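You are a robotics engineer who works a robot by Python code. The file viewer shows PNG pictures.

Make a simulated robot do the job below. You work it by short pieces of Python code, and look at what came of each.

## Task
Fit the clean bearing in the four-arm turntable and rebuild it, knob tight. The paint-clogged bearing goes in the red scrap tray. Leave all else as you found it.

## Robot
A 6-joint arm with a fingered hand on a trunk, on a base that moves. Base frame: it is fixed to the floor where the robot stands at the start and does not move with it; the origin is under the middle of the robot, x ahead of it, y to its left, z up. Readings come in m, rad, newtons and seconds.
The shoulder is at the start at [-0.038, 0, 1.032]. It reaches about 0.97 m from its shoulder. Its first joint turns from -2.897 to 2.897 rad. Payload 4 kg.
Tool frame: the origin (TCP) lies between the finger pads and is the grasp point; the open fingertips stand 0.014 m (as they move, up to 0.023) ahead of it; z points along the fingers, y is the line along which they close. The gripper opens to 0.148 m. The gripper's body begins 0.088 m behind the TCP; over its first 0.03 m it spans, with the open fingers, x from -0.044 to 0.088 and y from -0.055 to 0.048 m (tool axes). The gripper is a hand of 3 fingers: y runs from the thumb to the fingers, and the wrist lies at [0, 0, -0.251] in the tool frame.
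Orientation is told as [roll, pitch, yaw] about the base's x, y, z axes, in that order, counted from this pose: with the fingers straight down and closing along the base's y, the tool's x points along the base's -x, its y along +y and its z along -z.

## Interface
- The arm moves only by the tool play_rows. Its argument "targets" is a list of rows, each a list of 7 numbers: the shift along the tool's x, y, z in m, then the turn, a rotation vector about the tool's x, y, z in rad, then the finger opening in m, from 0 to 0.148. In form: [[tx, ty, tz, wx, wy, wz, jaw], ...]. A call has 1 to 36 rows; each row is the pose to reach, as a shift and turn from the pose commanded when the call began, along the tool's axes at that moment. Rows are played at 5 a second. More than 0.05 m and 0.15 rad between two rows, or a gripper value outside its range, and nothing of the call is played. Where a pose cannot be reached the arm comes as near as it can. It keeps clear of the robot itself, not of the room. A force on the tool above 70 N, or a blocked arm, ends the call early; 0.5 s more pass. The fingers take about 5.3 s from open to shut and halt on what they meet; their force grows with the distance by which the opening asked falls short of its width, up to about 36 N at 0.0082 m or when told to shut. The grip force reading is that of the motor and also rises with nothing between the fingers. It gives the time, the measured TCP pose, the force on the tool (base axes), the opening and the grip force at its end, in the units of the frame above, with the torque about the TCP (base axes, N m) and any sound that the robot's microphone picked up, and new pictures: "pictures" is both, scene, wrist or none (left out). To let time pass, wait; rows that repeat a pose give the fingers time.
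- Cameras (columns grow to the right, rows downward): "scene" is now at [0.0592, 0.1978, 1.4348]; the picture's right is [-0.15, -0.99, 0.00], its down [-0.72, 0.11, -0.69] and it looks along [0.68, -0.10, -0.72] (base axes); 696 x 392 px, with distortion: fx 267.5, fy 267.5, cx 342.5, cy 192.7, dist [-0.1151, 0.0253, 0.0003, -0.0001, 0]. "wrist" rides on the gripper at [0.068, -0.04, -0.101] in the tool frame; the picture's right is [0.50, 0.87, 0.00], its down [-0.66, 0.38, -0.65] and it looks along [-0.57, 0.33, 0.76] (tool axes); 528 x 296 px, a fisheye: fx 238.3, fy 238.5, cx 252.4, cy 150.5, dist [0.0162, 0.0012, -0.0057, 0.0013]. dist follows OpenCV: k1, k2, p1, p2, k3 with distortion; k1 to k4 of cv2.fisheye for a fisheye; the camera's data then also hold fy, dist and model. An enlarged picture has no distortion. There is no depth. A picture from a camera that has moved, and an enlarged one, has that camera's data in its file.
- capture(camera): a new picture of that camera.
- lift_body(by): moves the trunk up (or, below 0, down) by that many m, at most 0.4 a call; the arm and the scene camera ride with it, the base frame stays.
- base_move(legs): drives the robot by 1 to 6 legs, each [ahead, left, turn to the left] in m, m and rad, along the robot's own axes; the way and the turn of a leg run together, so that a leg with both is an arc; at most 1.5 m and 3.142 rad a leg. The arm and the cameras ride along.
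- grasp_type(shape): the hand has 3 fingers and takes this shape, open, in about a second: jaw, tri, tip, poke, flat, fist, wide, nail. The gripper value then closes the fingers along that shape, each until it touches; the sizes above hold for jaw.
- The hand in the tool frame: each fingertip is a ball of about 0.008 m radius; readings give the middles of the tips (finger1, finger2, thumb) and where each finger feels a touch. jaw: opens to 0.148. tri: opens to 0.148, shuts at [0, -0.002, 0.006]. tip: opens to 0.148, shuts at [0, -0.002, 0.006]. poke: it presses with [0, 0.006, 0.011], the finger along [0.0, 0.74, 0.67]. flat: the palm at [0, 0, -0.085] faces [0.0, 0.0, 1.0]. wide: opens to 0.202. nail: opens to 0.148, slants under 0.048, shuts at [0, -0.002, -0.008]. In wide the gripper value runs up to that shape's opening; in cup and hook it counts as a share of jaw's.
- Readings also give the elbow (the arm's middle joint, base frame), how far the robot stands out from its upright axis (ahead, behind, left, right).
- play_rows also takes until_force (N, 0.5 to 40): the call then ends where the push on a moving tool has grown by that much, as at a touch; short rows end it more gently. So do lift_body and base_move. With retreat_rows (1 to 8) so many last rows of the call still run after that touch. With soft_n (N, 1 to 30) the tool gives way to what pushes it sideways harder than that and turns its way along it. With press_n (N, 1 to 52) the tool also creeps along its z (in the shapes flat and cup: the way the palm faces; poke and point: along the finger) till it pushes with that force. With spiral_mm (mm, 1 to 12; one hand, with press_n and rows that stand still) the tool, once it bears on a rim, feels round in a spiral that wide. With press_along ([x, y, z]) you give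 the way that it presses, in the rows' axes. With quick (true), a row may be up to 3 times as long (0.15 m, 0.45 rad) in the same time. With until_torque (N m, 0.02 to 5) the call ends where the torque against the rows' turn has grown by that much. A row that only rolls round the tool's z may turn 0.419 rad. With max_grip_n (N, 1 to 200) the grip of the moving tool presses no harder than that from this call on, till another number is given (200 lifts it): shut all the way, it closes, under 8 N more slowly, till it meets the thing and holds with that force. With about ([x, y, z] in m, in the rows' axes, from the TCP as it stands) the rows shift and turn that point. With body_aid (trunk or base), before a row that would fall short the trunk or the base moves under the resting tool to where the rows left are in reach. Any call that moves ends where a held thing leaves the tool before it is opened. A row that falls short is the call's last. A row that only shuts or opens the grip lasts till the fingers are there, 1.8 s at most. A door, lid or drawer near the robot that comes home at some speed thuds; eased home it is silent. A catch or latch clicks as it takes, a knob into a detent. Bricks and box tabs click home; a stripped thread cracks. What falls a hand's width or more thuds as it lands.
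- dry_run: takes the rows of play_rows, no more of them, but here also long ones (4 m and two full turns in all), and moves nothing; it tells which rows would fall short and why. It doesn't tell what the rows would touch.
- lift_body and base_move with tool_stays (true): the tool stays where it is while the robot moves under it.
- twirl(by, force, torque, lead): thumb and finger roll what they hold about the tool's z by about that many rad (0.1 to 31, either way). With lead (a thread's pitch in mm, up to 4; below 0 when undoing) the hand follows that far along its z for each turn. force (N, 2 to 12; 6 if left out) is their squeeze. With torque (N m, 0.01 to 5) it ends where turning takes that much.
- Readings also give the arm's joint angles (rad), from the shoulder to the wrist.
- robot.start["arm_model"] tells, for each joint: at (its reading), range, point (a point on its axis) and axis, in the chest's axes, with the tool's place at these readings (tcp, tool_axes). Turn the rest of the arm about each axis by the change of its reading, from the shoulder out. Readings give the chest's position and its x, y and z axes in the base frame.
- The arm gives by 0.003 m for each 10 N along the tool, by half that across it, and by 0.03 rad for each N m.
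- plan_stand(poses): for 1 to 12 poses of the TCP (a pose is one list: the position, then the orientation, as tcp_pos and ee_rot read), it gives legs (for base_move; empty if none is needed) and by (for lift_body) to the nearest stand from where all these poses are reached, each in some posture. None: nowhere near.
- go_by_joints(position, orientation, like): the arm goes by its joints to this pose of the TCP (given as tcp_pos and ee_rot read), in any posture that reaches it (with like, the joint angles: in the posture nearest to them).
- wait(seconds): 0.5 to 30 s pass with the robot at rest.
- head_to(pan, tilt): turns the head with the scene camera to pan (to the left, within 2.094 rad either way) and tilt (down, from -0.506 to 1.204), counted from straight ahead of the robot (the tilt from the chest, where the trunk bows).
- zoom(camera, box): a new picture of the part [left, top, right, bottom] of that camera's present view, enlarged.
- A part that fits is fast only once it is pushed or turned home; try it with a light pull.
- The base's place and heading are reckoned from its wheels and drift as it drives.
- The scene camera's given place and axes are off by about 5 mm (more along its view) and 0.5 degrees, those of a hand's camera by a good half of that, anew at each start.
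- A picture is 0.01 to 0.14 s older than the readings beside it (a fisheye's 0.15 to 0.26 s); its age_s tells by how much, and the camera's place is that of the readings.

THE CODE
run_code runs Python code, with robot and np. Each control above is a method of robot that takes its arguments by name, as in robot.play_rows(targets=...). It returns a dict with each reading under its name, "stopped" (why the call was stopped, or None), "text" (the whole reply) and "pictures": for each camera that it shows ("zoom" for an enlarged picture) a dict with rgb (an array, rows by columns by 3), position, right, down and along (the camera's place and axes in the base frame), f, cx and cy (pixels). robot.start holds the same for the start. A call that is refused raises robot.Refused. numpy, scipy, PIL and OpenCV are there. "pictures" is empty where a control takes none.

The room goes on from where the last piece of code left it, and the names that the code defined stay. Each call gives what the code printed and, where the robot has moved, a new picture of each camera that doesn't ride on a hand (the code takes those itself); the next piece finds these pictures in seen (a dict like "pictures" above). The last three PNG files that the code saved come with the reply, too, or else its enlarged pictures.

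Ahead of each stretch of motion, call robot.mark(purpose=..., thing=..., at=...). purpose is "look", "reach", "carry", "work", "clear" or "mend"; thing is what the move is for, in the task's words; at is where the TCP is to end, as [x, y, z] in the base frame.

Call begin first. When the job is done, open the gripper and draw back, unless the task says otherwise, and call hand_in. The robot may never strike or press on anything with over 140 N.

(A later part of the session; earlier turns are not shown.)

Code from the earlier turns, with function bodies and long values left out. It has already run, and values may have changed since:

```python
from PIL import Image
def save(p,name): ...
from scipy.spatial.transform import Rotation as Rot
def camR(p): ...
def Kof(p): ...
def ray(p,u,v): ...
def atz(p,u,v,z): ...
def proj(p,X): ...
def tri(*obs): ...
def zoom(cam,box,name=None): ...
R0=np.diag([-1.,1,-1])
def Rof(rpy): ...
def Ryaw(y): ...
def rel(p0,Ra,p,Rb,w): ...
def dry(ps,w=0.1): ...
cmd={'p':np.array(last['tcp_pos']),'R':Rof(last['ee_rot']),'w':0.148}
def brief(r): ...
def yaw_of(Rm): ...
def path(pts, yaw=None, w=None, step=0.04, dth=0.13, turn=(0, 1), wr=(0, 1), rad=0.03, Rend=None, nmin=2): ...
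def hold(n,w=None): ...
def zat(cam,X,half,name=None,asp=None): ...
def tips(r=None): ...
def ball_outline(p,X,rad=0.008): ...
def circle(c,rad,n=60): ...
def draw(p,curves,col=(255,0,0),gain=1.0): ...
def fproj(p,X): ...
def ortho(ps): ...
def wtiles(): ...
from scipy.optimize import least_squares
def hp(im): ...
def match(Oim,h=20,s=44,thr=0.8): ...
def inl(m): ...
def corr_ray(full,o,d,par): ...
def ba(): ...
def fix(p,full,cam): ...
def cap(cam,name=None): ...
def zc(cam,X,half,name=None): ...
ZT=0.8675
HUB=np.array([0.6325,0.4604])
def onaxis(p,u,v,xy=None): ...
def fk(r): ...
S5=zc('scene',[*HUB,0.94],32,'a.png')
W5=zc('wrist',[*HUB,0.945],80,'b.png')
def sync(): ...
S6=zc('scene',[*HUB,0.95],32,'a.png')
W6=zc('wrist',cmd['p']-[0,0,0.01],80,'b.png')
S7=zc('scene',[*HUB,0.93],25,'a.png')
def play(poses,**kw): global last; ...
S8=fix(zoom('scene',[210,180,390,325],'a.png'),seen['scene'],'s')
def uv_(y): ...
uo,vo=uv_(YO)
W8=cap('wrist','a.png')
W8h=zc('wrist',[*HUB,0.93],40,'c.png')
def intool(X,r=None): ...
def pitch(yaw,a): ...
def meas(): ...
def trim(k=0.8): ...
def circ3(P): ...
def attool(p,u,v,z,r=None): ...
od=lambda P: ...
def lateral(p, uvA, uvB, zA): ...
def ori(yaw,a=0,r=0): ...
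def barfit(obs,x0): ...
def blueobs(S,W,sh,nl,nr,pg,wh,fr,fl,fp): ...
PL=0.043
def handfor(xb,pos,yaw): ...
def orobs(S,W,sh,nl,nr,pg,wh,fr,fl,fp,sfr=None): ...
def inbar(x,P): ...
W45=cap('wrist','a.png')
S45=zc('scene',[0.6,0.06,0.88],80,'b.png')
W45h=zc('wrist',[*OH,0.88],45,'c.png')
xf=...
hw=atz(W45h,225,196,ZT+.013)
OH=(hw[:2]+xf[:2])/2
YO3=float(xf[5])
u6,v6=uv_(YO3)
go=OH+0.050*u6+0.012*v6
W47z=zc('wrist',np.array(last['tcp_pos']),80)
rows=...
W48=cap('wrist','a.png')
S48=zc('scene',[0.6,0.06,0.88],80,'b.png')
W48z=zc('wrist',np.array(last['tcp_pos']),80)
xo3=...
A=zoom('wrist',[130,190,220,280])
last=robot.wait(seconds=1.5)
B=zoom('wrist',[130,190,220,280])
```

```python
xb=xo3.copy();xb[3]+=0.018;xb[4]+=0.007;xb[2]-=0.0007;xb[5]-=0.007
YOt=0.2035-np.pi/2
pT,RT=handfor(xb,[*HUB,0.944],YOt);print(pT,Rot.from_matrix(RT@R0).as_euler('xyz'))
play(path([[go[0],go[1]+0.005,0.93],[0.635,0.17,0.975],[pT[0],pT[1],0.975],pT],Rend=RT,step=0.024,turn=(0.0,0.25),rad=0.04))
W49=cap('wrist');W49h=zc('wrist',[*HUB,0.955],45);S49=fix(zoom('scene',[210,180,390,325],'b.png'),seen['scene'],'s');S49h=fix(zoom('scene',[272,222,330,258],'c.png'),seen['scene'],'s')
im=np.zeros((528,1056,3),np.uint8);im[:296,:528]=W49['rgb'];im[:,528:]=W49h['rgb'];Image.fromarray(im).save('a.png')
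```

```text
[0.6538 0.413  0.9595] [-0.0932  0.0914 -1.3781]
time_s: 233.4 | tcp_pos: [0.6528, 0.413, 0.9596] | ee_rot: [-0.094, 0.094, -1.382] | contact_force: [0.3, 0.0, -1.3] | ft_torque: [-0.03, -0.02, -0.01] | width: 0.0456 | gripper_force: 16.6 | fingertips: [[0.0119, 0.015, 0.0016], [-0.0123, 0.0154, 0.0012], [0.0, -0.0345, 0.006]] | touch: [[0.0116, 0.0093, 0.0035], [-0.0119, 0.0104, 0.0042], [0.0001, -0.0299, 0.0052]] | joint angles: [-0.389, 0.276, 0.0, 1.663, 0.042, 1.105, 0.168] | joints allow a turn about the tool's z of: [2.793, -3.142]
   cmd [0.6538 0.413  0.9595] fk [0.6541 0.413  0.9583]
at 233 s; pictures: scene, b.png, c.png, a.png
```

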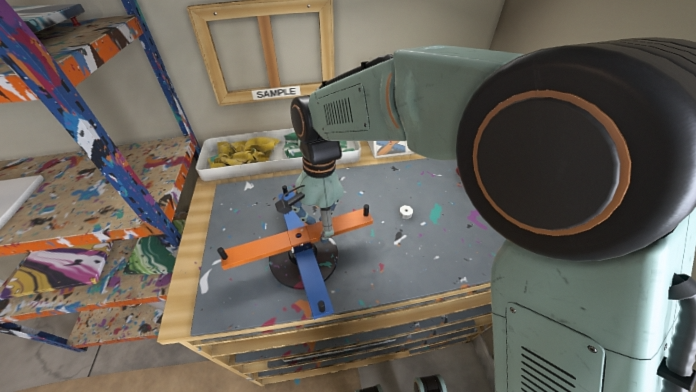

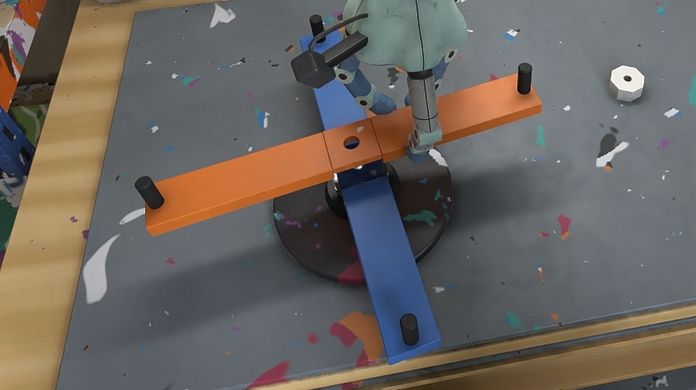

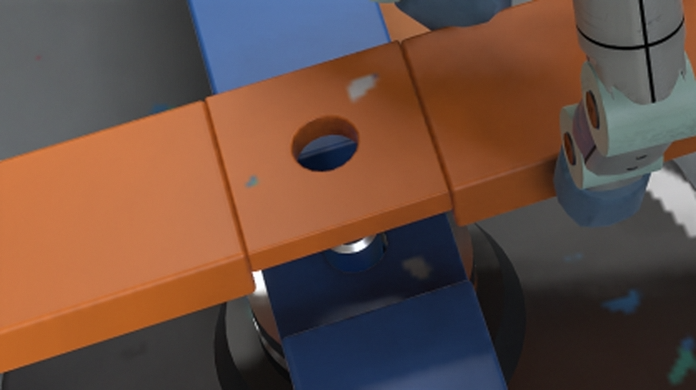

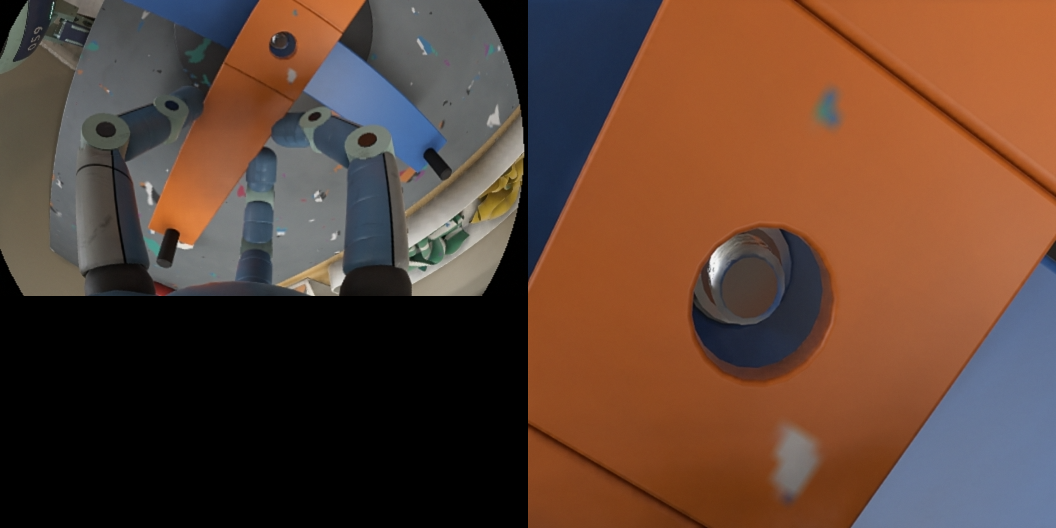

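```python
def sobs(S,h,l,r,pl,pr): return [(S,h,(0,0,.013),1),(S,l,(-.165,-.0195,.013),1),(S,r,(.165,-.0195,.013),1),(S,pl,(-.153,0,PL),1),(S,pr,(.153,0,PL),1)]
x_ref=barfit(sobs(S8,(357,162.5),(161,249),(538,123),(158,204),(522,89))+[(W8h,(229,108),(0,0,.013),5),(W8,(167,176),(.165,-.02,.013),1),(W8,(208,191),(.165,.02,.013),1)],[*HUB,0.912,0,0,-1.346])
x49=barfit(sobs(S49,(351.5,142.5),(147,228),(542,101),(144,182),(525,67))+[(W49h,(233,303),(0,0,.013),5),(W49,(149,226),(.165,-.02,.013),1),(W49,(193,245),(.165,.02,.013),1),(W49,(164.5,263),(.153,0,PL),1),(S49h,(325,143.5),(0,0,.013),2)],[*HUB,0.942,0,0,-1.36])
h,e=tri((W49h,233,303),(S49h,325,143.5));print(h,e)
hw=atz(W49h,233,303,h[2]);sp=atz(W49h,222,288,0.940);print(hw,sp,hw-sp)
print(inbar(x49,tips()))
```

```text
pos [0.6324 0.4607 0.9145] roll,pitch,yaw [ 0.0373  0.0187 -1.3343] rms 1.54
pos [0.6323 0.4608 0.9459] roll,pitch,yaw [ 0.0191 -0.013  -1.3576] rms 1.7
[0.6338 0.4608 0.9549] [0.0009790733835215253, 0.0009790733835216706]
[0.6341 0.4599 0.9549] [0.6346 0.4594 0.94  ] [-0.0005  0.0005  0.0149]
[[ 0.0395  0.0252  0.0109]
 [ 0.0636  0.0251  0.0087]
 [ 0.0501 -0.0247  0.0108]]
at 233 s; pictures: none, as the robot has not moved
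```

```python
Rm=Rot.from_euler('xyz',x49[3:]).as_matrix()
Sr=zc('scene',x49[:3]+Rm@[0.155,0,0.022],24);Sl=zc('scene',x49[:3]+Rm@[-0.155,0,0.022],26);Wr=zc('wrist',x49[:3]+Rm@[0.158,0,0.022],36,'c.png')
save(Sr,'a.png');save(Sl,'b.png')
```

```text
at 233 s; pictures: c.png, a.png, b.png
```

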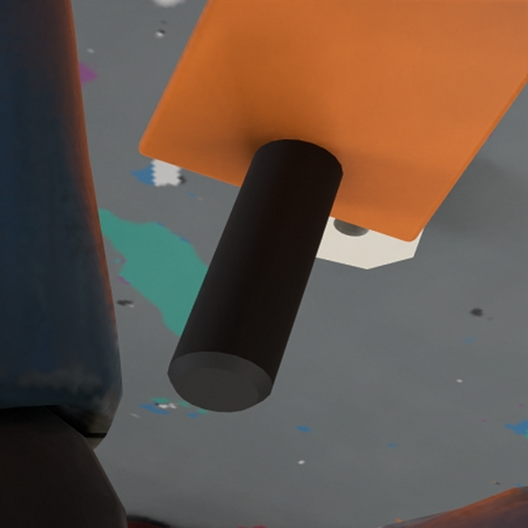

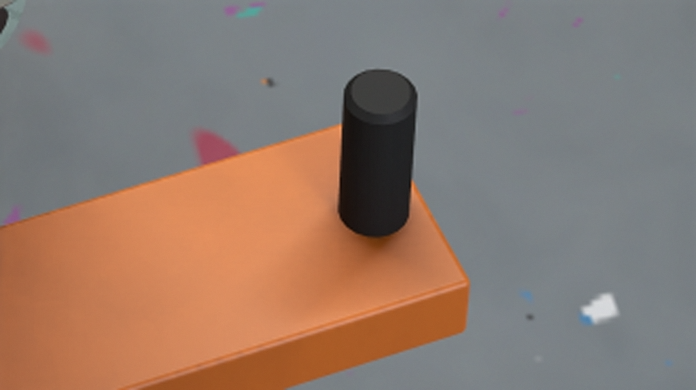

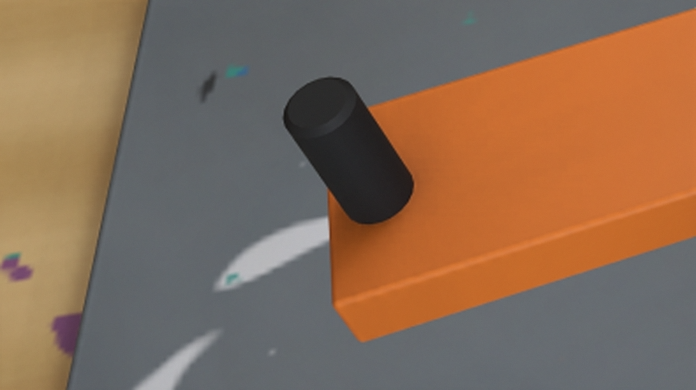

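```python
def res(x):
    Rm=Rot.from_euler('xyz',x[3:6]).as_matrix();L,sp_,ph,hwid,th=x[6:11];dw=x[11:14];out=[]
    O=[(Sr,(469,280),(L,-hwid,th)),(Sr,(465,331),(L,-hwid,0)),(Sr,(380.5,91),(sp_,0,ph)),(Sl,(333,305),(-L,-hwid,th)),(Sl,(362,343),(-L,-hwid,0)),(Sl,(319,102),(-sp_,0,ph)),(S49h,(325,143.5),(0,0,th)),
       (S49h,(205,99),(-.0205,hwid,th)),(S49h,(400,40),(.0205,hwid,th)),(S49h,(246,255),(-.0205,-hwid,th)),(S49h,(451,193),(.0205,-hwid,th))]
    for p,uv,M in O: out+=list((proj(p,x[:3]+Rm@np.array(M))[0]-uv)/1.5)
    for p,uv,M in [(Wr,(138,154),(L,-hwid,th)),(Wr,(414,242),(L,hwid,th)),(Wr,(219,388),(sp_,0,ph)),(W49h,(233,303),(0,0,th))]: out+=list((proj(p,x[:3]+dw+Rm@np.array(M))[0]-uv)/3)
    out+=list((proj(W49h,np.r_[HUB,0.9402]+dw)[0]-(222,288))/3)
    return out+list(dw/0.0012)
s=least_squares(res,np.r_[x49,.165,.153,.043,.02,.013,0,0,0],x_scale=0.01);print(s.x,np.sqrt(np.mean(s.fun**2)));print(np.sqrt(np.diag(np.linalg.inv(s.jac.T@s.jac))))
x49b=s.x[:6].copy()
```

```text
[ 0.6313  0.4611  0.9443 -0.0232 -0.014  -1.3659  0.1651  0.1564  0.0437
  0.0198  0.0134  0.0019 -0.0011  0.0015] 0.6967535663766641
[0.0005 0.0001 0.0008 0.0081 0.0026 0.0018 0.0003 0.0003 0.0006 0.0002
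 0.0004 0.0003 0.0002 0.0006]
at 233 s; pictures: none, as the robot has not moved
```

```python
xb=x49b.copy();xb[3]*=0.8
pT,RT=handfor(xb,[HUB[0]-0.0002,HUB[1]-0.0002,0.9385],YOt);print(pT,cmd['p'])
rows=path([pT,pT-[0,0,0.031]],Rend=RT,step=0.003,rad=0.002,turn=(0,0.2))
play(rows,until_force=4)
W50=cap('wrist');W50h=zc('wrist',[*HUB,0.93],70);S50=fix(zoom('scene',[210,180,390,325],'b.png'),seen['scene'],'s');S50h=fix(zoom('scene',[272,222,330,258],'c.png'),seen['scene'],'s')
im=np.zeros((528,1056,3),np.uint8);im[:296,:528]=W50['rgb'];im[:,528:]=W50h['rgb'];Image.fromarray(im).save('a.png')
```

```text
[0.6545 0.4118 0.9531] [0.6538 0.413  0.9595]
time_s: 237.0 | tcp_pos: [0.653, 0.4119, 0.9242] | ee_rot: [-0.075, 0.108, -1.379] | contact_force: [-0.3, -0.3, 1.1] | ft_torque: [-0.04, 0.0, 0.02] | width: 0.046 | gripper_force: 17.7 | fingertips: [[0.0113, 0.0157, 0.0002], [-0.0123, 0.0154, 0.0012], [0.0, -0.0345, 0.006]] | touch: [[0.011, 0.0088, 0.0038], [-0.0125, 0.0096, 0.0042], [-0.0001, -0.0309, 0.0061]] | joint angles: [-0.374, 0.305, 0.0, 1.723, 0.063, 0.997, 0.134] | joints allow a turn about the tool's z of: [2.793, -3.142] | stopped in row 15: the force on the tool changed by as much as was asked; the commanded pose now lies on the row's line, as far along as the tool got
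   cmd [0.6545 0.4118 0.9244] fk [0.6546 0.4116 0.9246]
at 237 s; pictures: scene, b.png, c.png, a.png
```

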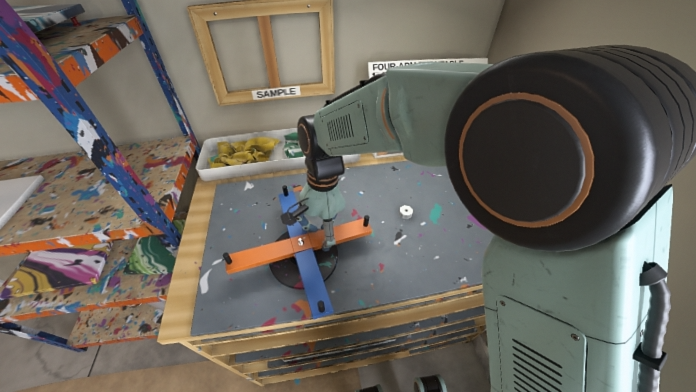

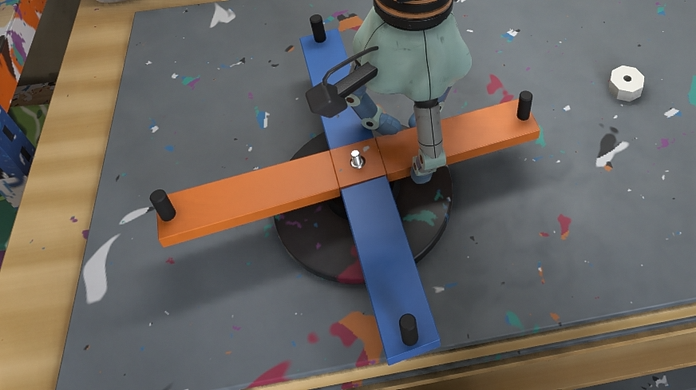

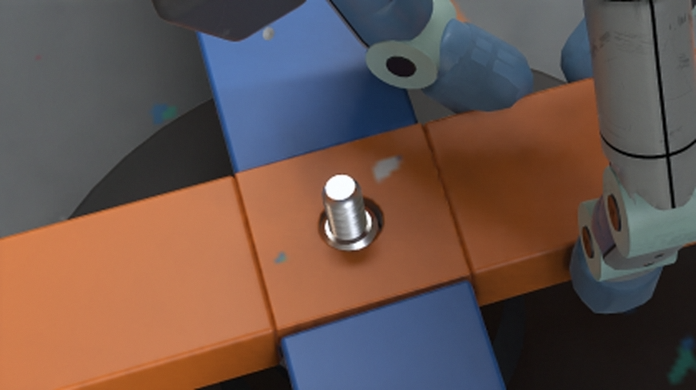

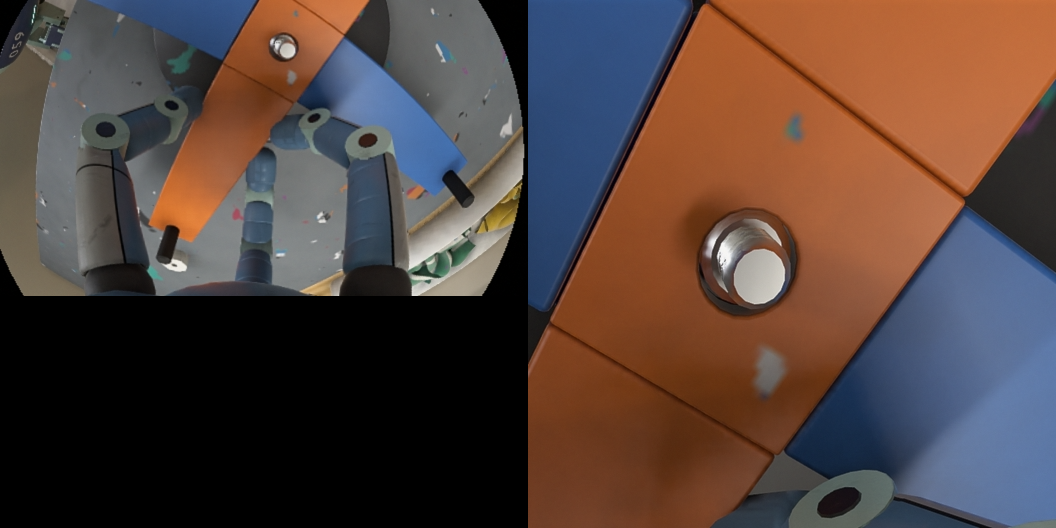

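```python
KN=atz(S45,98,54,ZT+0.016)[:2];print(KN,atz(S50,627.5,78,ZT+0.016))
Sk=zc('scene',[*KN,0.88],16,'c.png')
p=cmd['p'].copy();ut=np.r_[uv_(YOt)[0],0]
robot.mark(purpose='clear',thing='orange arm',at=list(p+0.02*ut+[0,0,0.06]))
rows=[(p+ut*d+[0,0,dz],cmd['R'],0.064) for d,dz in [(0,0.001),(0.0003,0.001),(0.001,0.001),(0.004,0.001),(0.009,0.001),(0.014,0.001),(0.018,0.001),(0.02,0.001),(0.02,0.001)]]
play(rows)
S51=fix(zoom('scene',[210,180,390,325],'b.png'),seen['scene'],'s');W51=cap('wrist','a.png')
```

```text
[0.72   0.1813] [0.7205 0.181  0.8835]
time_s: 239.3 | tcp_pos: [0.6588, 0.3924, 0.9257] | ee_rot: [-0.074, 0.103, -1.378] | contact_force: [0.0, 0.4, 0.4] | ft_torque: [0.0, 0.04, -0.03] | width: 0.0653 | gripper_force: 0.0 | fingertips: [[0.0385, 0.0205, 0.0077], [-0.0362, 0.0193, 0.0061], [0.0003, -0.0397, 0.0055]] | joint angles: [-0.335, 0.297, 0.0, 1.73, 0.063, 1.002, 0.096] | joints allow a turn about the tool's z of: [2.793, -2.967]
   cmd [0.6586 0.3923 0.9254] fk [0.6586 0.3923 0.9254]
at 239 s; pictures: scene, c.png, b.png, a.png
```

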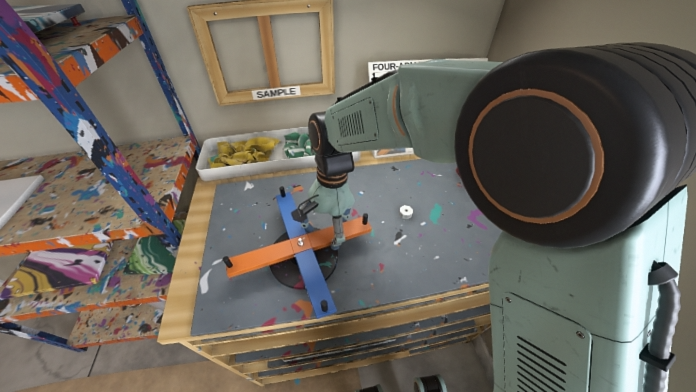

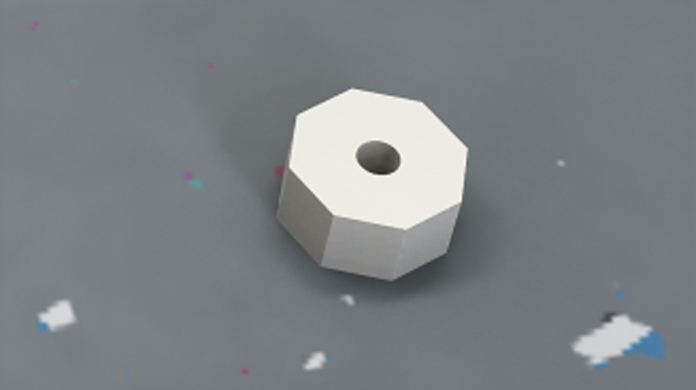

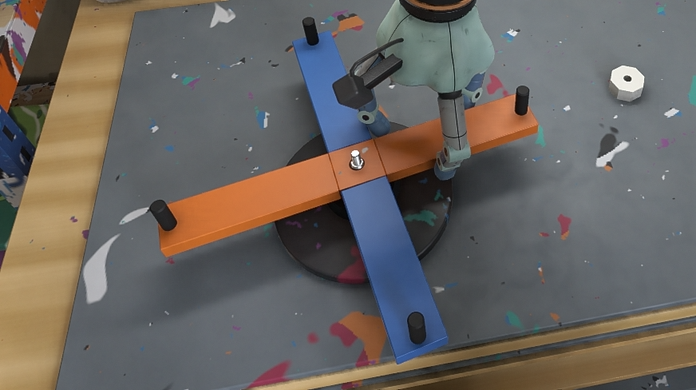

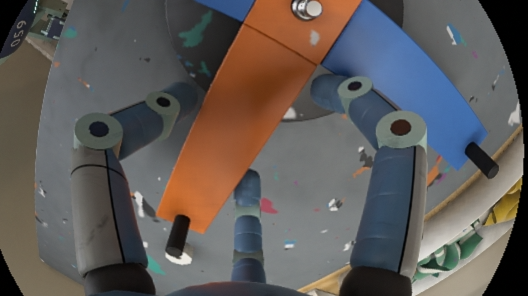

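```python
K=np.array([atz(Sk,*uv,ZT+0.016) for uv in [(352,88),(421,101),(468,149),(461,202),(404,229),(333,214),(288,165),(296,115)]]);KN=K.mean(0)[:2]
a=np.arctan2(*(K[:,:2]-KN)[:,::-1].T);a0=np.angle(np.exp(8j*a).mean())/8+np.pi/8
YK=a0+np.pi/2;YK=float(YK-np.round((YK-0.1)/(np.pi/4))*np.pi/4);print(KN,YK)
p=cmd['p'].copy()
robot.mark(purpose='reach',thing='knob',at=[*KN,0.886])
play(path([p+ut*0.003+[0,0,0.075],[*KN,0.985],[*KN,0.908]],Rend=ori(YK),w=0.052,step=0.03,dth=0.14,turn=(0.17,0.92),wr=(0.3,0.8),rad=0.025))
W52=zc('wrist',[*KN,0.884],70,'a.png');S52=fix(zoom('scene',[210,180,390,325],'b.png'),seen['scene'],'s');S52h=zc('scene',[*HUB,0.93],25)
Image.fromarray(np.vstack([S7['rgb'],S52h['rgb']]).astype(np.uint8)).save('c.png')
```

```text
[0.7203 0.1813] 0.3654518323178384
time_s: 244.0 | tcp_pos: [0.7187, 0.1819, 0.9072] | ee_rot: [0.0, 0.001, 0.367] | contact_force: [-0.8, -1.1, -0.8] | ft_torque: [0.03, -0.01, 0.01] | width: 0.0518 | gripper_force: 0.0 | fingertips: [[0.0295, 0.0173, 0.0062], [-0.0294, 0.0172, 0.0058], [0.0, -0.0335, 0.0064]] | joint angles: [0.07, 0.346, 0.0, 1.684, 0.016, 0.929, -2.021] | joints allow a turn about the tool's z of: [4.887, -0.873]
   cmd [0.7203 0.1813 0.908 ] fk [0.7201 0.1805 0.9072]
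at 244 s; pictures: scene, a.png, b.png, c.png
```

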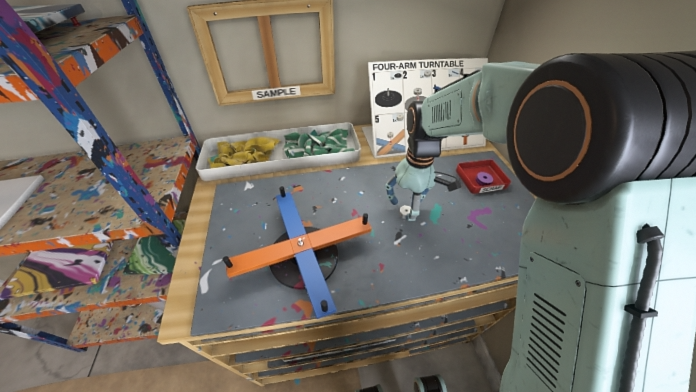

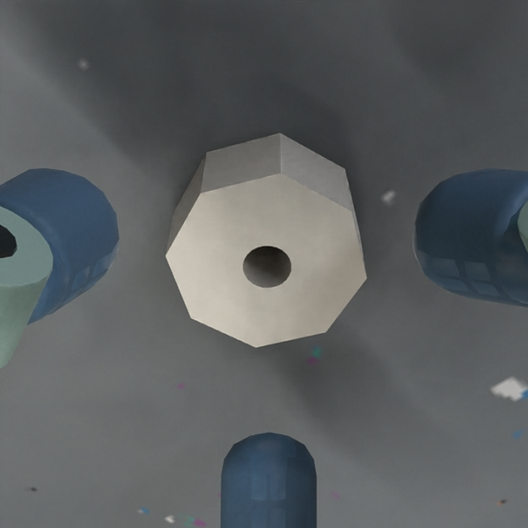

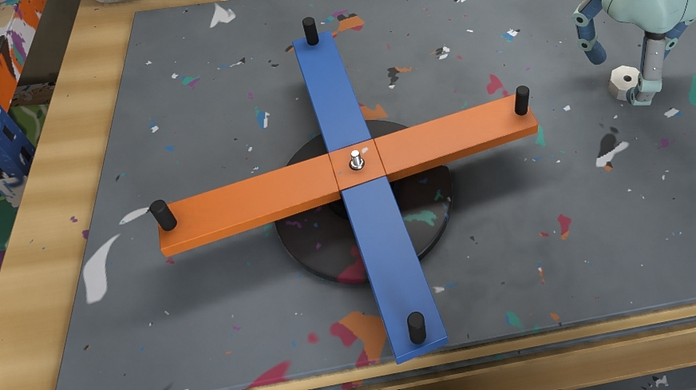

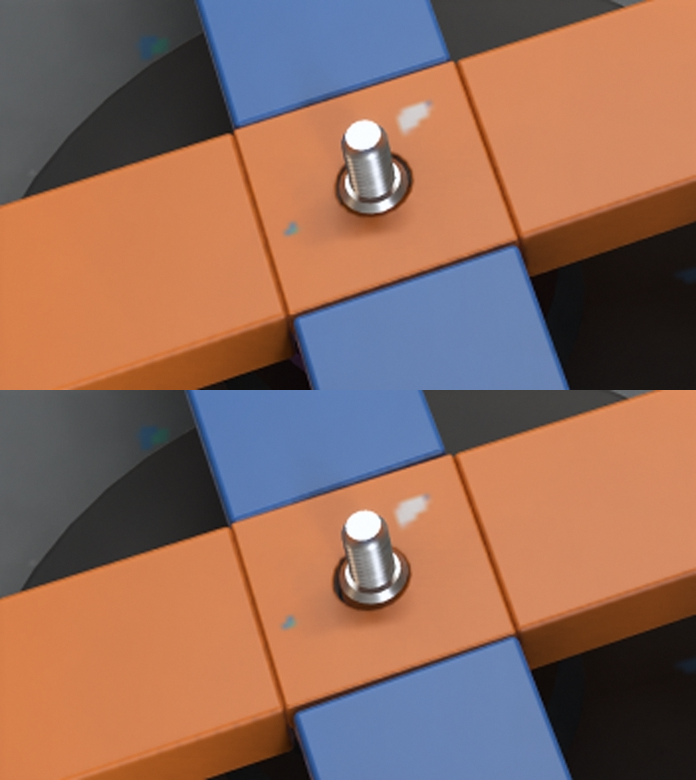

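```python
print(atz(W52,267,266.5,ZT+0.016))
trim(0.5)
play(path([[*KN,0.8865]],step=0.007,w=0.046),until_force=4)
play(hold(3,0.0),max_grip_n=10)
print(circ3(last['fingertips']),tips())
ok=last['gripper_force']>6 and all(isinstance(t,(list,tuple)) for t in last.get('touch',[None]))
if ok:
    robot.mark(purpose='carry',thing='knob',at=[*HUB,0.949])
    c=circ3(last['fingertips'])[0];YH=1.70;off=(Ryaw(YH)@np.r_[c,0])[:2];t=HUB-off
    play(path([[*KN,0.995],[*t,0.995],[*t,0.966]],Rend=ori(YH),step=0.035,turn=(0.15,0.9),rad=0.035))
print(circ3(last['fingertips']))
W53=cap('wrist','a.png');S53=zc('scene',[*HUB,0.945],28,'b.png');W53z=fix(zoom('wrist',[165,25,345,205],'c.png'),W53['raw'][0],'w')
```

```text
[0.7182 0.1819 0.8835]
time_s: 245.4 | tcp_pos: [0.7211, 0.1808, 0.8874] | ee_rot: [0.0, 0.001, 0.368] | contact_force: [0.4, 0.8, 0.9] | ft_torque: [0.0, -0.01, 0.03] | width: 0.0454 | gripper_force: 0.1 | fingertips: [[0.0265, 0.0152, 0.0063], [-0.0267, 0.0149, 0.0064], [-0.0001, -0.0313, 0.0059]] | joint angles: [0.068, 0.377, 0.0, 1.696, 0.016, 0.883, -2.019] | joints allow a turn about the tool's z of: [4.887, -0.873]
   cmd [0.7203 0.1813 0.8865] fk [0.7223 0.181  0.8873]
time_s: 246.9 | tcp_pos: [0.7212, 0.1808, 0.8874] | ee_rot: [0.0, 0.001, 0.368] | contact_force: [-0.3, 0.2, 0.2] | mean force: [0.08, -0.08, 0.24] | ft_torque: [-0.01, 0.01, 0.0] | width: 0.0296 | gripper_force: 9.9 | fingertips: [[0.0204, 0.0119, 0.0057], [-0.0172, 0.0112, 0.0068], [0.0, -0.022, 0.0064]] | touch: [[0.0154, 0.0073, 0.0049], [-0.0142, 0.0072, 0.0057], [-0.0003, -0.0169, 0.0062]] | joint angles: [0.068, 0.377, 0.0, 1.696, 0.016, 0.883, -2.019] | joints allow a turn about the tool's z of: [4.887, -0.873]
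   cmd [0.7203 0.1813 0.8865] fk [0.7223 0.181  0.8874]
(array([ 0.0018, -0.    ]), np.float64(0.022070542136787677)) [[0.6979 0.1846 0.8817]
 [0.7332 0.1974 0.8806]
 [0.7291 0.1603 0.881 ]]
time_s: 250.7 | tcp_pos: [0.633, 0.4622, 0.9672] | ee_rot: [0.004, -0.001, 1.694] | contact_force: [-0.7, -0.1, -0.9] | ft_torque: [-0.01, -0.02, -0.04] | width: 0.0296 | gripper_force: 9.6 | fingertips: [[0.0208, 0.011, 0.0045], [-0.0178, 0.0105, 0.0059], [0.0003, -0.0226, 0.006]] | touch: [[0.0165, 0.007, 0.006], [-0.0146, 0.0061, 0.0057], [-0.0003, -0.0171, 0.0057]] | joint angles: [-0.562, 0.244, 0.0, 1.702, -0.11, 1.044, -2.66] | joints allow a turn about the tool's z of: [5.585, -0.349]
   cmd [0.6323 0.4622 0.966 ] fk [0.6339 0.4619 0.9669]
(array([ 0.0016, -0.0004]), np.float64(0.02227430846629353))
at 251 s; pictures: scene, a.png, b.png, c.png
```

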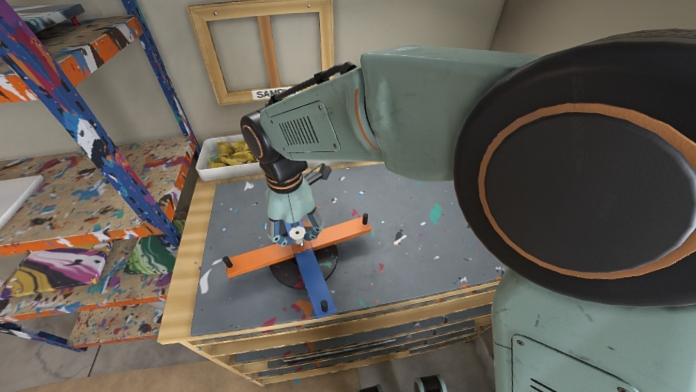

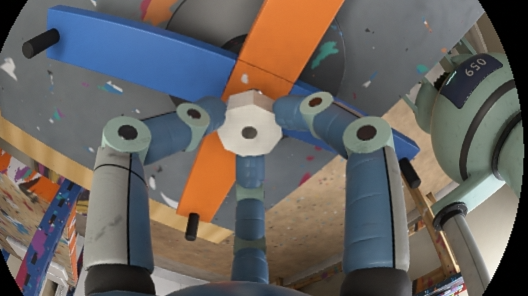

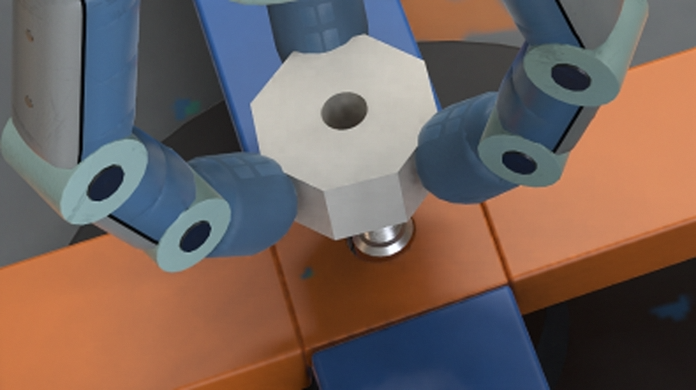

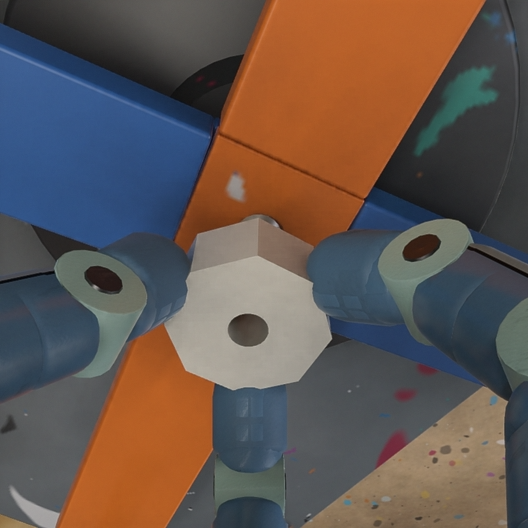

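```python
W53k=fix(zoom('wrist',[205,50,310,160],'a.png'),W53['raw'][0],'w')
print(tri((W53z,248,330),(S53,344.5,110.5)),onaxis(S53,344.5,110.5),onaxis(S53,383,239))
print('ref',tri((W6,252.5,309.5),(S6,350,112)),tri((W5,267.5,296),(S5,355.5,141.5)))
print(lateral(W53z,(248,330),(260,222),0.9635),lateral(S53,(344.5,110.5),(383,239),0.9635))
print('spot',atz(W53z,236,187,0.9255),atz(S52h,411,121,0.9255),'corner',atz(W53z,366,199,0.9255),atz(S52h,520,242,0.9255))
```

```text
(array([0.6333, 0.4621, 0.9645]), [0.0009721739016561862, 0.000972173901656032]) [0.6322 0.4627 0.9669] [0.6324 0.4609 0.9217]
ref (array([0.6321, 0.4608, 0.9724]), [0.00014184922181412798, 0.000141849221814031]) (array([0.6308, 0.4596, 0.9542]), [0.0006942871721890566, 0.0006942871721891949])
(array([-0.7897, -0.6135]), -0.002701465825405142) (array([-0.1387,  0.9903]), 0.0018802537389599628)
spot [0.6445 0.4515 0.9255] [0.6442 0.4533 0.9255] corner [0.617  0.4343 0.9255] [0.6164 0.4358 0.9255]
at 251 s; pictures: a.png
```

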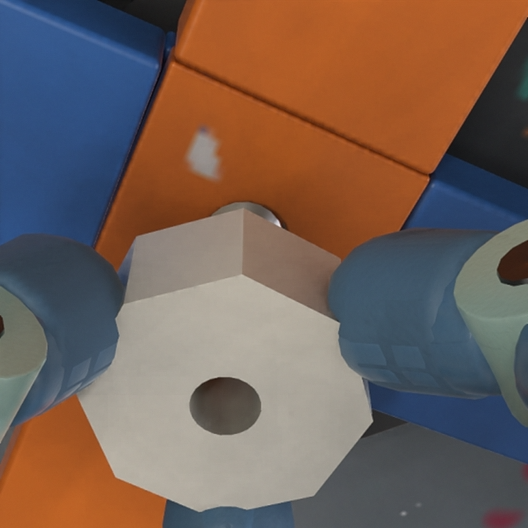

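```python
def knobfit(obs,holes,refs,x0):
    def model(x):
        Rm=Rot.from_rotvec([x[3],x[4],0]).as_matrix();t=x[5]+np.arange(8)*np.pi/4
        top=np.c_[x[6]*np.cos(t),x[6]*np.sin(t),0*t];return x[:3]+top@Rm.T,x[:3]+(top-[0,0,x[7]])@Rm.T,Rm
    def res(x):
        T,B,_=model(x);out=[]
        for p,uv,kind,isw in obs:
            d=proj(p,(T if kind=='t' else B)+isw*x[8:11])-uv;out+=list(d[np.argmin(np.linalg.norm(d,axis=1))]/1.3)
        for p,uv,isw in holes: out+=list((proj(p,x[:3]+isw*x[8:11])[0]-uv)/0.8)
        for p,uv,X in refs: out+=list((proj(p,X+x[8:11])[0]-uv)/2)
        return out+list(x[8:11]/0.0012)+[(x[7]-0.016)/0.0005,(x[6]-0.018)/0.0002]
    best=min((least_squares(res,np.r_[x0,0,0,a,0.018,0.016,0,0,0],x_scale=0.01) for a in (0,0.26,0.52)),key=lambda s:s.cost)
    x=best.x;print(x,np.sqrt(np.mean(best.fun**2)));print(np.sqrt(np.diag(np.linalg.inv(best.jac.T@best.jac))))
    bot=x[:3]-model(x)[2][:,2]*x[7];print('bottom',bot);return x,bot
obs=[(S53,uv,'t',0) for uv in [(251,104),(362,35),(424,60),(399,171),(325,190)]]+[(S53,uv,'b',0) for uv in [(334,240),(407,222)]]+[(W53k,uv,'t',1) for uv in [(243,274),(373,419),(314,496),(203,512),(114,478)]]+[(W53k,uv,'b',1) for uv in [(243,208),(135,236)]]
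refs=[(W53k,(204,155),atz(S52h,411,121,0.9253)),(W53k,(430,176),atz(S52h,520,242,0.9253)),(W53k,(173,59),atz(S52h,455,64,0.9253))]
xk,bot=knobfit(obs,[(S53,(344.5,110.5),0),(W53k,(225.5,405.5),1)],refs,[0.633,0.462,0.9645])
print(onaxis(S52h,363,134.5))
```

```text
[ 0.6332  0.4628  0.9654  0.0038  0.0138  0.5364  0.0181  0.0161 -0.0003
 -0.0012 -0.0017] 1.3525284204079735
[0.0001 0.0001 0.0002 0.0062 0.007  0.0034 0.0001 0.0002 0.0002 0.0002
 0.0005]
bottom [0.633  0.4628 0.9493]
[0.6325 0.4605 0.9404]
at 251 s; pictures: none, as the robot has not moved
```

```python
t=cmd['p'][:2]+np.array([-0.0005,-0.0022])
play(path([[*t,0.962],[*t,0.941]],step=0.0025,rad=0.0015),until_force=2.5)
print(circ3(last['fingertips']))
W54=cap('wrist');S54=zc('scene',[*HUB,0.945],28,'b.png');W54k=fix(zoom('wrist',[205,50,310,160],'a.png'),W54['raw'][0],'w')
```

```text
time_s: 253.5 | tcp_pos: [0.6316, 0.4592, 0.9501] | ee_rot: [0.002, -0.003, 1.694] | contact_force: [0.2, 0.4, 0.7] | ft_torque: [0.0, -0.03, 0.01] | width: 0.0284 | gripper_force: 9.5 | fingertips: [[0.0193, 0.0116, 0.0062], [-0.019, 0.0099, 0.0061], [0.0003, -0.0226, 0.006]] | touch: [[0.0162, 0.0071, 0.0067], [-0.0149, 0.0065, 0.0056], [-0.0003, -0.0167, 0.0063]] | joint angles: [-0.555, 0.257, 0.0, 1.737, -0.112, 0.991, -2.662] | joints allow a turn about the tool's z of: [5.585, -0.349] | stopped in row 11: the force on the tool changed by as much as was asked; the commanded pose now lies on the row's line, as far along as the tool got
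   cmd [0.6318 0.46   0.9497] fk [0.6329 0.4597 0.9492]
(array([ 0.0006, -0.0004]), np.float64(0.02218850268953688))
at 253 s; pictures: scene, b.png, a.png
```

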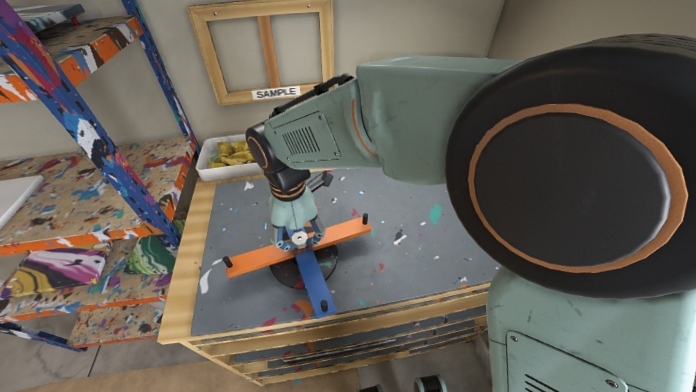

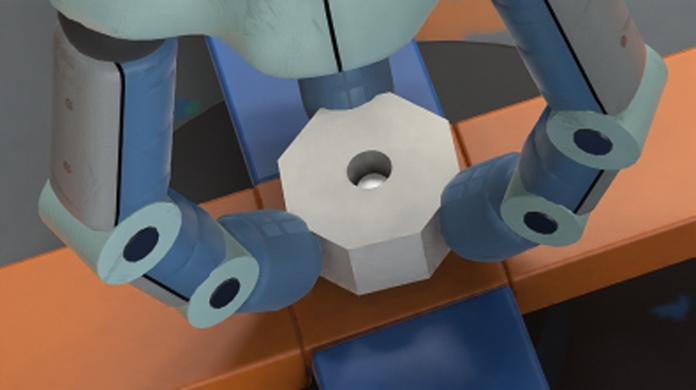

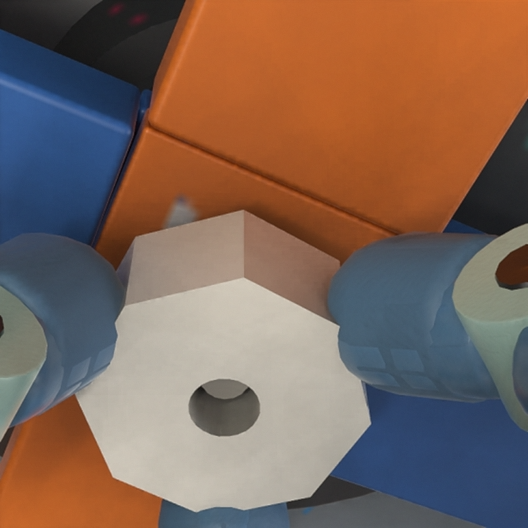

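```python
print(onaxis(S54,369,169.5))
def kz(name='b.png'):
    return fix(zoom('scene',[282,227,318,251],name),robot.capture(camera='scene')['pictures']['scene'],'s')
K0=kz('a.png')
robot.mark(purpose='work',thing='knob',at=[*HUB,0.945])
angs=np.r_[0.15,0.45,np.arange(0.85,5.0,0.4),5.15,5.35,5.42]
last=robot.play_rows(targets=[[0,0,float(a/6.283*0.00125),0,0,float(a),0.0] for a in angs],press_n=3,until_torque=0.25,about=[0.0004,-0.0002,0.0]);brief(last);sync();print(fk(last),circ3(last['fingertips']))
K1=kz('b.png');W55=cap('wrist','c.png')
```

```text
[0.6325 0.4606 0.9461]
time_s: 257.1 | tcp_pos: [0.6306, 0.4575, 0.9484] | ee_rot: [-0.001, 0.0, 2.556] | contact_force: [-0.4, -0.2, 3.3] | ft_torque: [0.03, -0.02, 0.06] | width: 0.029 | gripper_force: 10.0 | fingertips: [[0.0203, 0.011, 0.0062], [-0.0184, 0.01, 0.0061], [0.0, -0.0215, 0.0066]] | touch: [[0.0162, 0.0068, 0.0066], [-0.0143, 0.0058, 0.0055], [-0.0001, -0.0173, 0.0054]] | joint angles: [-0.553, 0.257, 0.0, 1.744, -0.113, 0.986, 2.759] | joints allow a turn about the tool's z of: [0.175, -5.76]
(array([0.632, 0.458, 0.947]), array([-0.0002, -0.0032,  2.5573])) (array([0.0012, 0.0003]), np.float64(0.021866012488141944))
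at 257 s; pictures: scene, a.png, b.png, c.png
```

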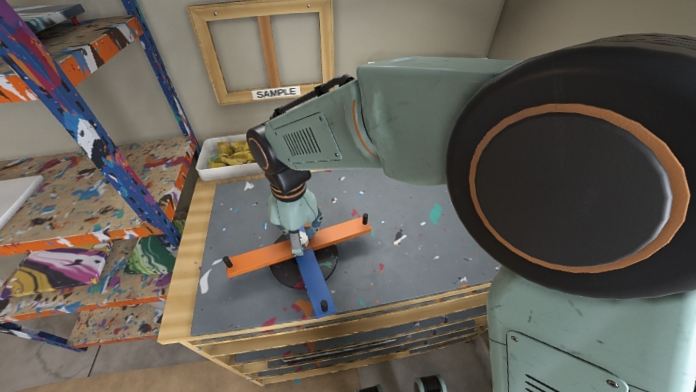

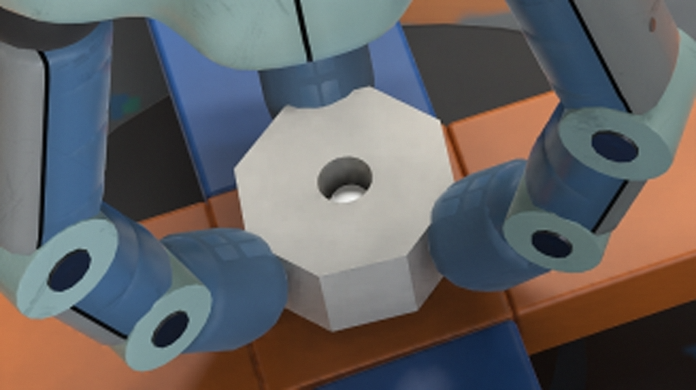

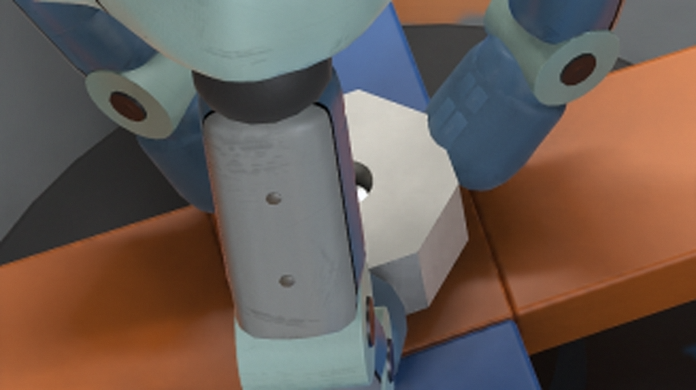

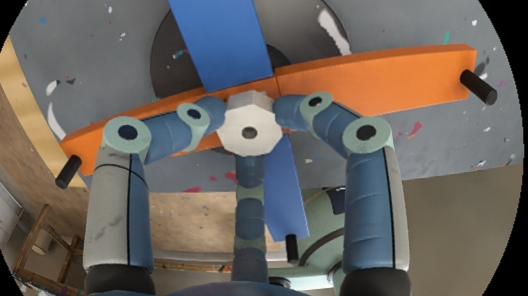

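```python
def ramp(total,vmax=0.4):
    n=int(np.ceil(abs(total)/vmax))+2;v=np.ones(n);v[0]=v[-1]=0.33;v[1]=v[-2]=0.72;return np.cumsum(v)/v.sum()*total
def windback(total,target,w=0.042):
    global last
    play(hold(1,w))
    d=cmd['R'].T@(np.array(target)-cmd['p']);A=ramp(total+0.12)
    rows=[[*map(float,d),0,0,-0.12,w]]+[[*map(float,d),0,0,float(a-0.12),w] for a in A]
    last=robot.play_rows(targets=rows);brief(last);cmd['p']=np.array(target,float);cmd['R']=cmd['R']@Rot.from_rotvec([0,0,total]).as_matrix();cmd['w']=w
def stroke(total,tq,vmax=0.4,**kw):
    global last
    last=robot.play_rows(targets=[[0,0,float(a/6.283*0.0013),0,0,float(a),0.0] for a in ramp(total,vmax)],until_torque=tq,**kw);brief(last);sync();cmd['w']=0.0
windback(-5.498,[0.6323,0.4595,0.9478])
K2=kz('a.png')
play(hold(2,0.0),max_grip_n=10);print(circ3(last['fingertips']))
```

```text
time_s: 258.0 | tcp_pos: [0.6324, 0.4589, 0.948] | ee_rot: [0.001, 0.0, 2.564] | contact_force: [-0.7, 0.1, -0.2] | mean force: [0.05, -0.37, 1.73] | ft_torque: [0.0, 0.0, 0.01] | width: 0.042 | gripper_force: 0.0 | fingertips: [[0.0265, 0.0143, 0.006], [-0.0244, 0.0142, 0.0066], [0.0, -0.03, 0.0064]] | joint angles: [-0.555, 0.258, 0.0, 1.744, -0.115, 0.984, 2.758] | joints allow a turn about the tool's z of: [0.175, -5.76]
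   cmd [0.6313 0.4583 0.9477] fk [0.6321 0.4588 0.9465]
time_s: 261.9 | tcp_pos: [0.6331, 0.4607, 0.9487] | ee_rot: [-0.003, 0.0, 1.781] | contact_force: [0.6, -1.3, -0.3] | ft_torque: [-0.02, 0.03, -0.01] | width: 0.042 | gripper_force: 0.2 | fingertips: [[0.0265, 0.0143, 0.006], [-0.0244, 0.0142, 0.0066], [0.0001, -0.0288, 0.0065]] | joint angles: [-0.557, 0.262, 0.0, 1.737, -0.117, 0.986, -2.742] | joints allow a turn about the tool's z of: [5.76, -0.175]
time_s: 263.4 | tcp_pos: [0.633, 0.4607, 0.9483] | ee_rot: [-0.004, -0.001, 1.779] | contact_force: [0.3, 0.0, -1.1] | mean force: [0.12, -0.03, -0.04] | ft_torque: [0.0, 0.02, -0.04] | width: 0.0294 | gripper_force: 7.9 | fingertips: [[0.0212, 0.0121, 0.0061], [-0.0195, 0.0101, 0.0057], [0.0003, -0.0219, 0.0054]] | touch: [[0.0167, 0.0078, 0.0058], [-0.014, 0.0073, 0.0057], [0.0003, -0.0162, 0.0059]] | joint angles: [-0.557, 0.262, 0.0, 1.738, -0.117, 0.984, -2.738] | joints allow a turn about the tool's z of: [5.76, -0.175]
   cmd [0.6323 0.4595 0.9478] fk [0.6337 0.4606 0.9465]
(array([0.0014, 0.0009]), np.float64(0.022801077369194938))
at 263 s; pictures: scene, a.png
```

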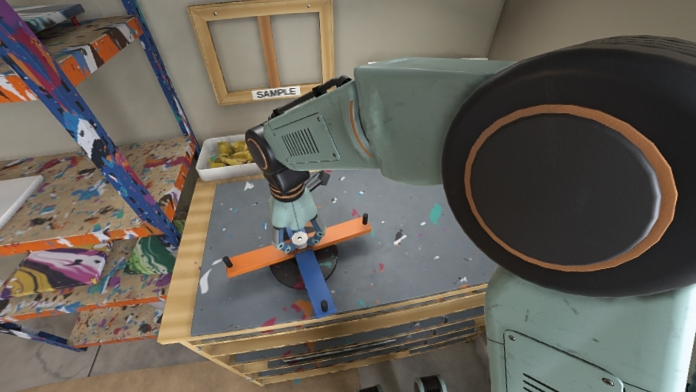

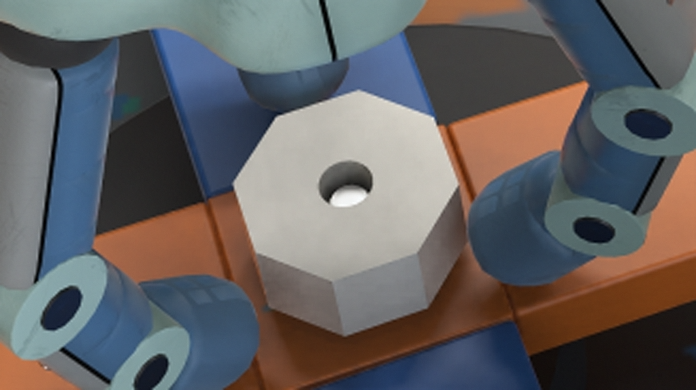

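```python
print(onaxis(K0,345,179.5),onaxis(K2,345.5,184))
stroke(5.5,0.22,about=[0.0008,0.0005,0.0])
if not last['stopped']:
    windback(-5.498,[0.6325,0.4598,0.9465])
    K3=kz('a.png')
    play(hold(2,0.0),max_grip_n=10);c=circ3(last['fingertips'])[0];print(c)
    stroke(5.5,0.22,vmax=0.35,about=[float(c[0]*0.6),float(c[1]*0.6),0.0])
K4=kz('b.png');W56=cap('wrist');W56k=fix(zoom('wrist',[205,50,310,160],'c.png'),W56['raw'][0],'w');print(fk(last))
```

```text
[0.6325 0.4604 0.9461] [0.6325 0.4605 0.9449]
time_s: 267.0 | tcp_pos: [0.6312, 0.4602, 0.9463] | ee_rot: [-0.001, 0.004, 2.558] | contact_force: [-0.2, -0.6, 0.3] | ft_torque: [-0.02, 0.02, 0.05] | width: 0.03 | gripper_force: 10.0 | fingertips: [[0.0208, 0.0113, 0.0059], [-0.0182, 0.0105, 0.0053], [0.0, -0.0204, 0.0051]] | touch: [[0.0173, 0.0079, 0.0068], [-0.014, 0.0085, 0.0045], [0.0002, -0.0161, 0.0043]] | joint angles: [-0.559, 0.26, 0.0, 1.745, -0.122, 0.979, 2.77] | joints allow a turn about the tool's z of: [0.175, -5.76]
time_s: 267.9 | tcp_pos: [0.6312, 0.4603, 0.9465] | ee_rot: [0.0, 0.003, 2.561] | contact_force: [-0.1, -0.5, 0.5] | mean force: [0.02, -0.35, 0.3] | ft_torque: [0.0, 0.01, 0.03] | width: 0.0423 | gripper_force: 0.1 | fingertips: [[0.0259, 0.0137, 0.0056], [-0.0246, 0.0154, 0.006], [-0.0005, -0.029, 0.0055]] | joint angles: [-0.559, 0.26, 0.0, 1.745, -0.122, 0.981, 2.766] | joints allow a turn about the tool's z of: [0.175, -5.76]
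   cmd [0.6319 0.4606 0.9459] fk [0.6321 0.4597 0.9455]
time_s: 271.8 | tcp_pos: [0.6324, 0.4586, 0.9463] | ee_rot: [-0.001, 0.0, 1.778] | contact_force: [1.2, -0.3, -0.5] | ft_torque: [0.03, 0.02, 0.01] | width: 0.0423 | gripper_force: 0.0 | fingertips: [[0.0264, 0.0153, 0.0064], [-0.0246, 0.0154, 0.006], [-0.0005, -0.029, 0.0055]] | joint angles: [-0.555, 0.258, 0.0, 1.744, -0.119, 0.983, -2.74] | joints allow a turn about the tool's z of: [5.76, -0.175]
time_s: 273.1 | tcp_pos: [0.6325, 0.4587, 0.9461] | ee_rot: [-0.002, 0.0, 1.777] | contact_force: [0.3, 0.4, -0.1] | mean force: [-0.07, 0.03, 0.02] | ft_torque: [0.02, 0.01, 0.06] | width: 0.0294 | gripper_force: 10.2 | fingertips: [[0.0192, 0.0106, 0.0062], [-0.019, 0.0106, 0.0056], [-0.0002, -0.0224, 0.0062]] | touch: [[0.0146, 0.0077, 0.0061], [-0.014, 0.0076, 0.0063], [-0.0003, -0.0167, 0.0063]] | joint angles: [-0.555, 0.258, 0.0, 1.745, -0.119, 0.981, -2.737] | joints allow a turn about the tool's z of: [5.76, -0.175]
   cmd [0.6325 0.4598 0.9465] fk [0.6329 0.4585 0.9462]
[ 0.0001 -0.0004]
time_s: 277.1 | tcp_pos: [0.6319, 0.4587, 0.9457] | ee_rot: [0.003, -0.002, 2.556] | contact_force: [-1.7, -3.7, 0.3] | ft_torque: [-0.03, -0.02, 0.04] | width: 0.0296 | gripper_force: 10.3 | fingertips: [[0.0192, 0.0106, 0.0062], [-0.019, 0.0106, 0.0056], [-0.0002, -0.0221, 0.006]] | touch: [[0.0155, 0.0072, 0.0058], [-0.0156, 0.0069, 0.0057], [0.0, -0.017, 0.0065]] | joint angles: [-0.553, 0.264, 0.0, 1.74, -0.117, 0.986, 2.763] | joints allow a turn about the tool's z of: [0.175, -5.76]
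(array([0.6332, 0.458 , 0.9448]), array([ 0.0036, -0.0014,  2.5559]))
at 277 s; pictures: scene, a.png, b.png, c.png
```

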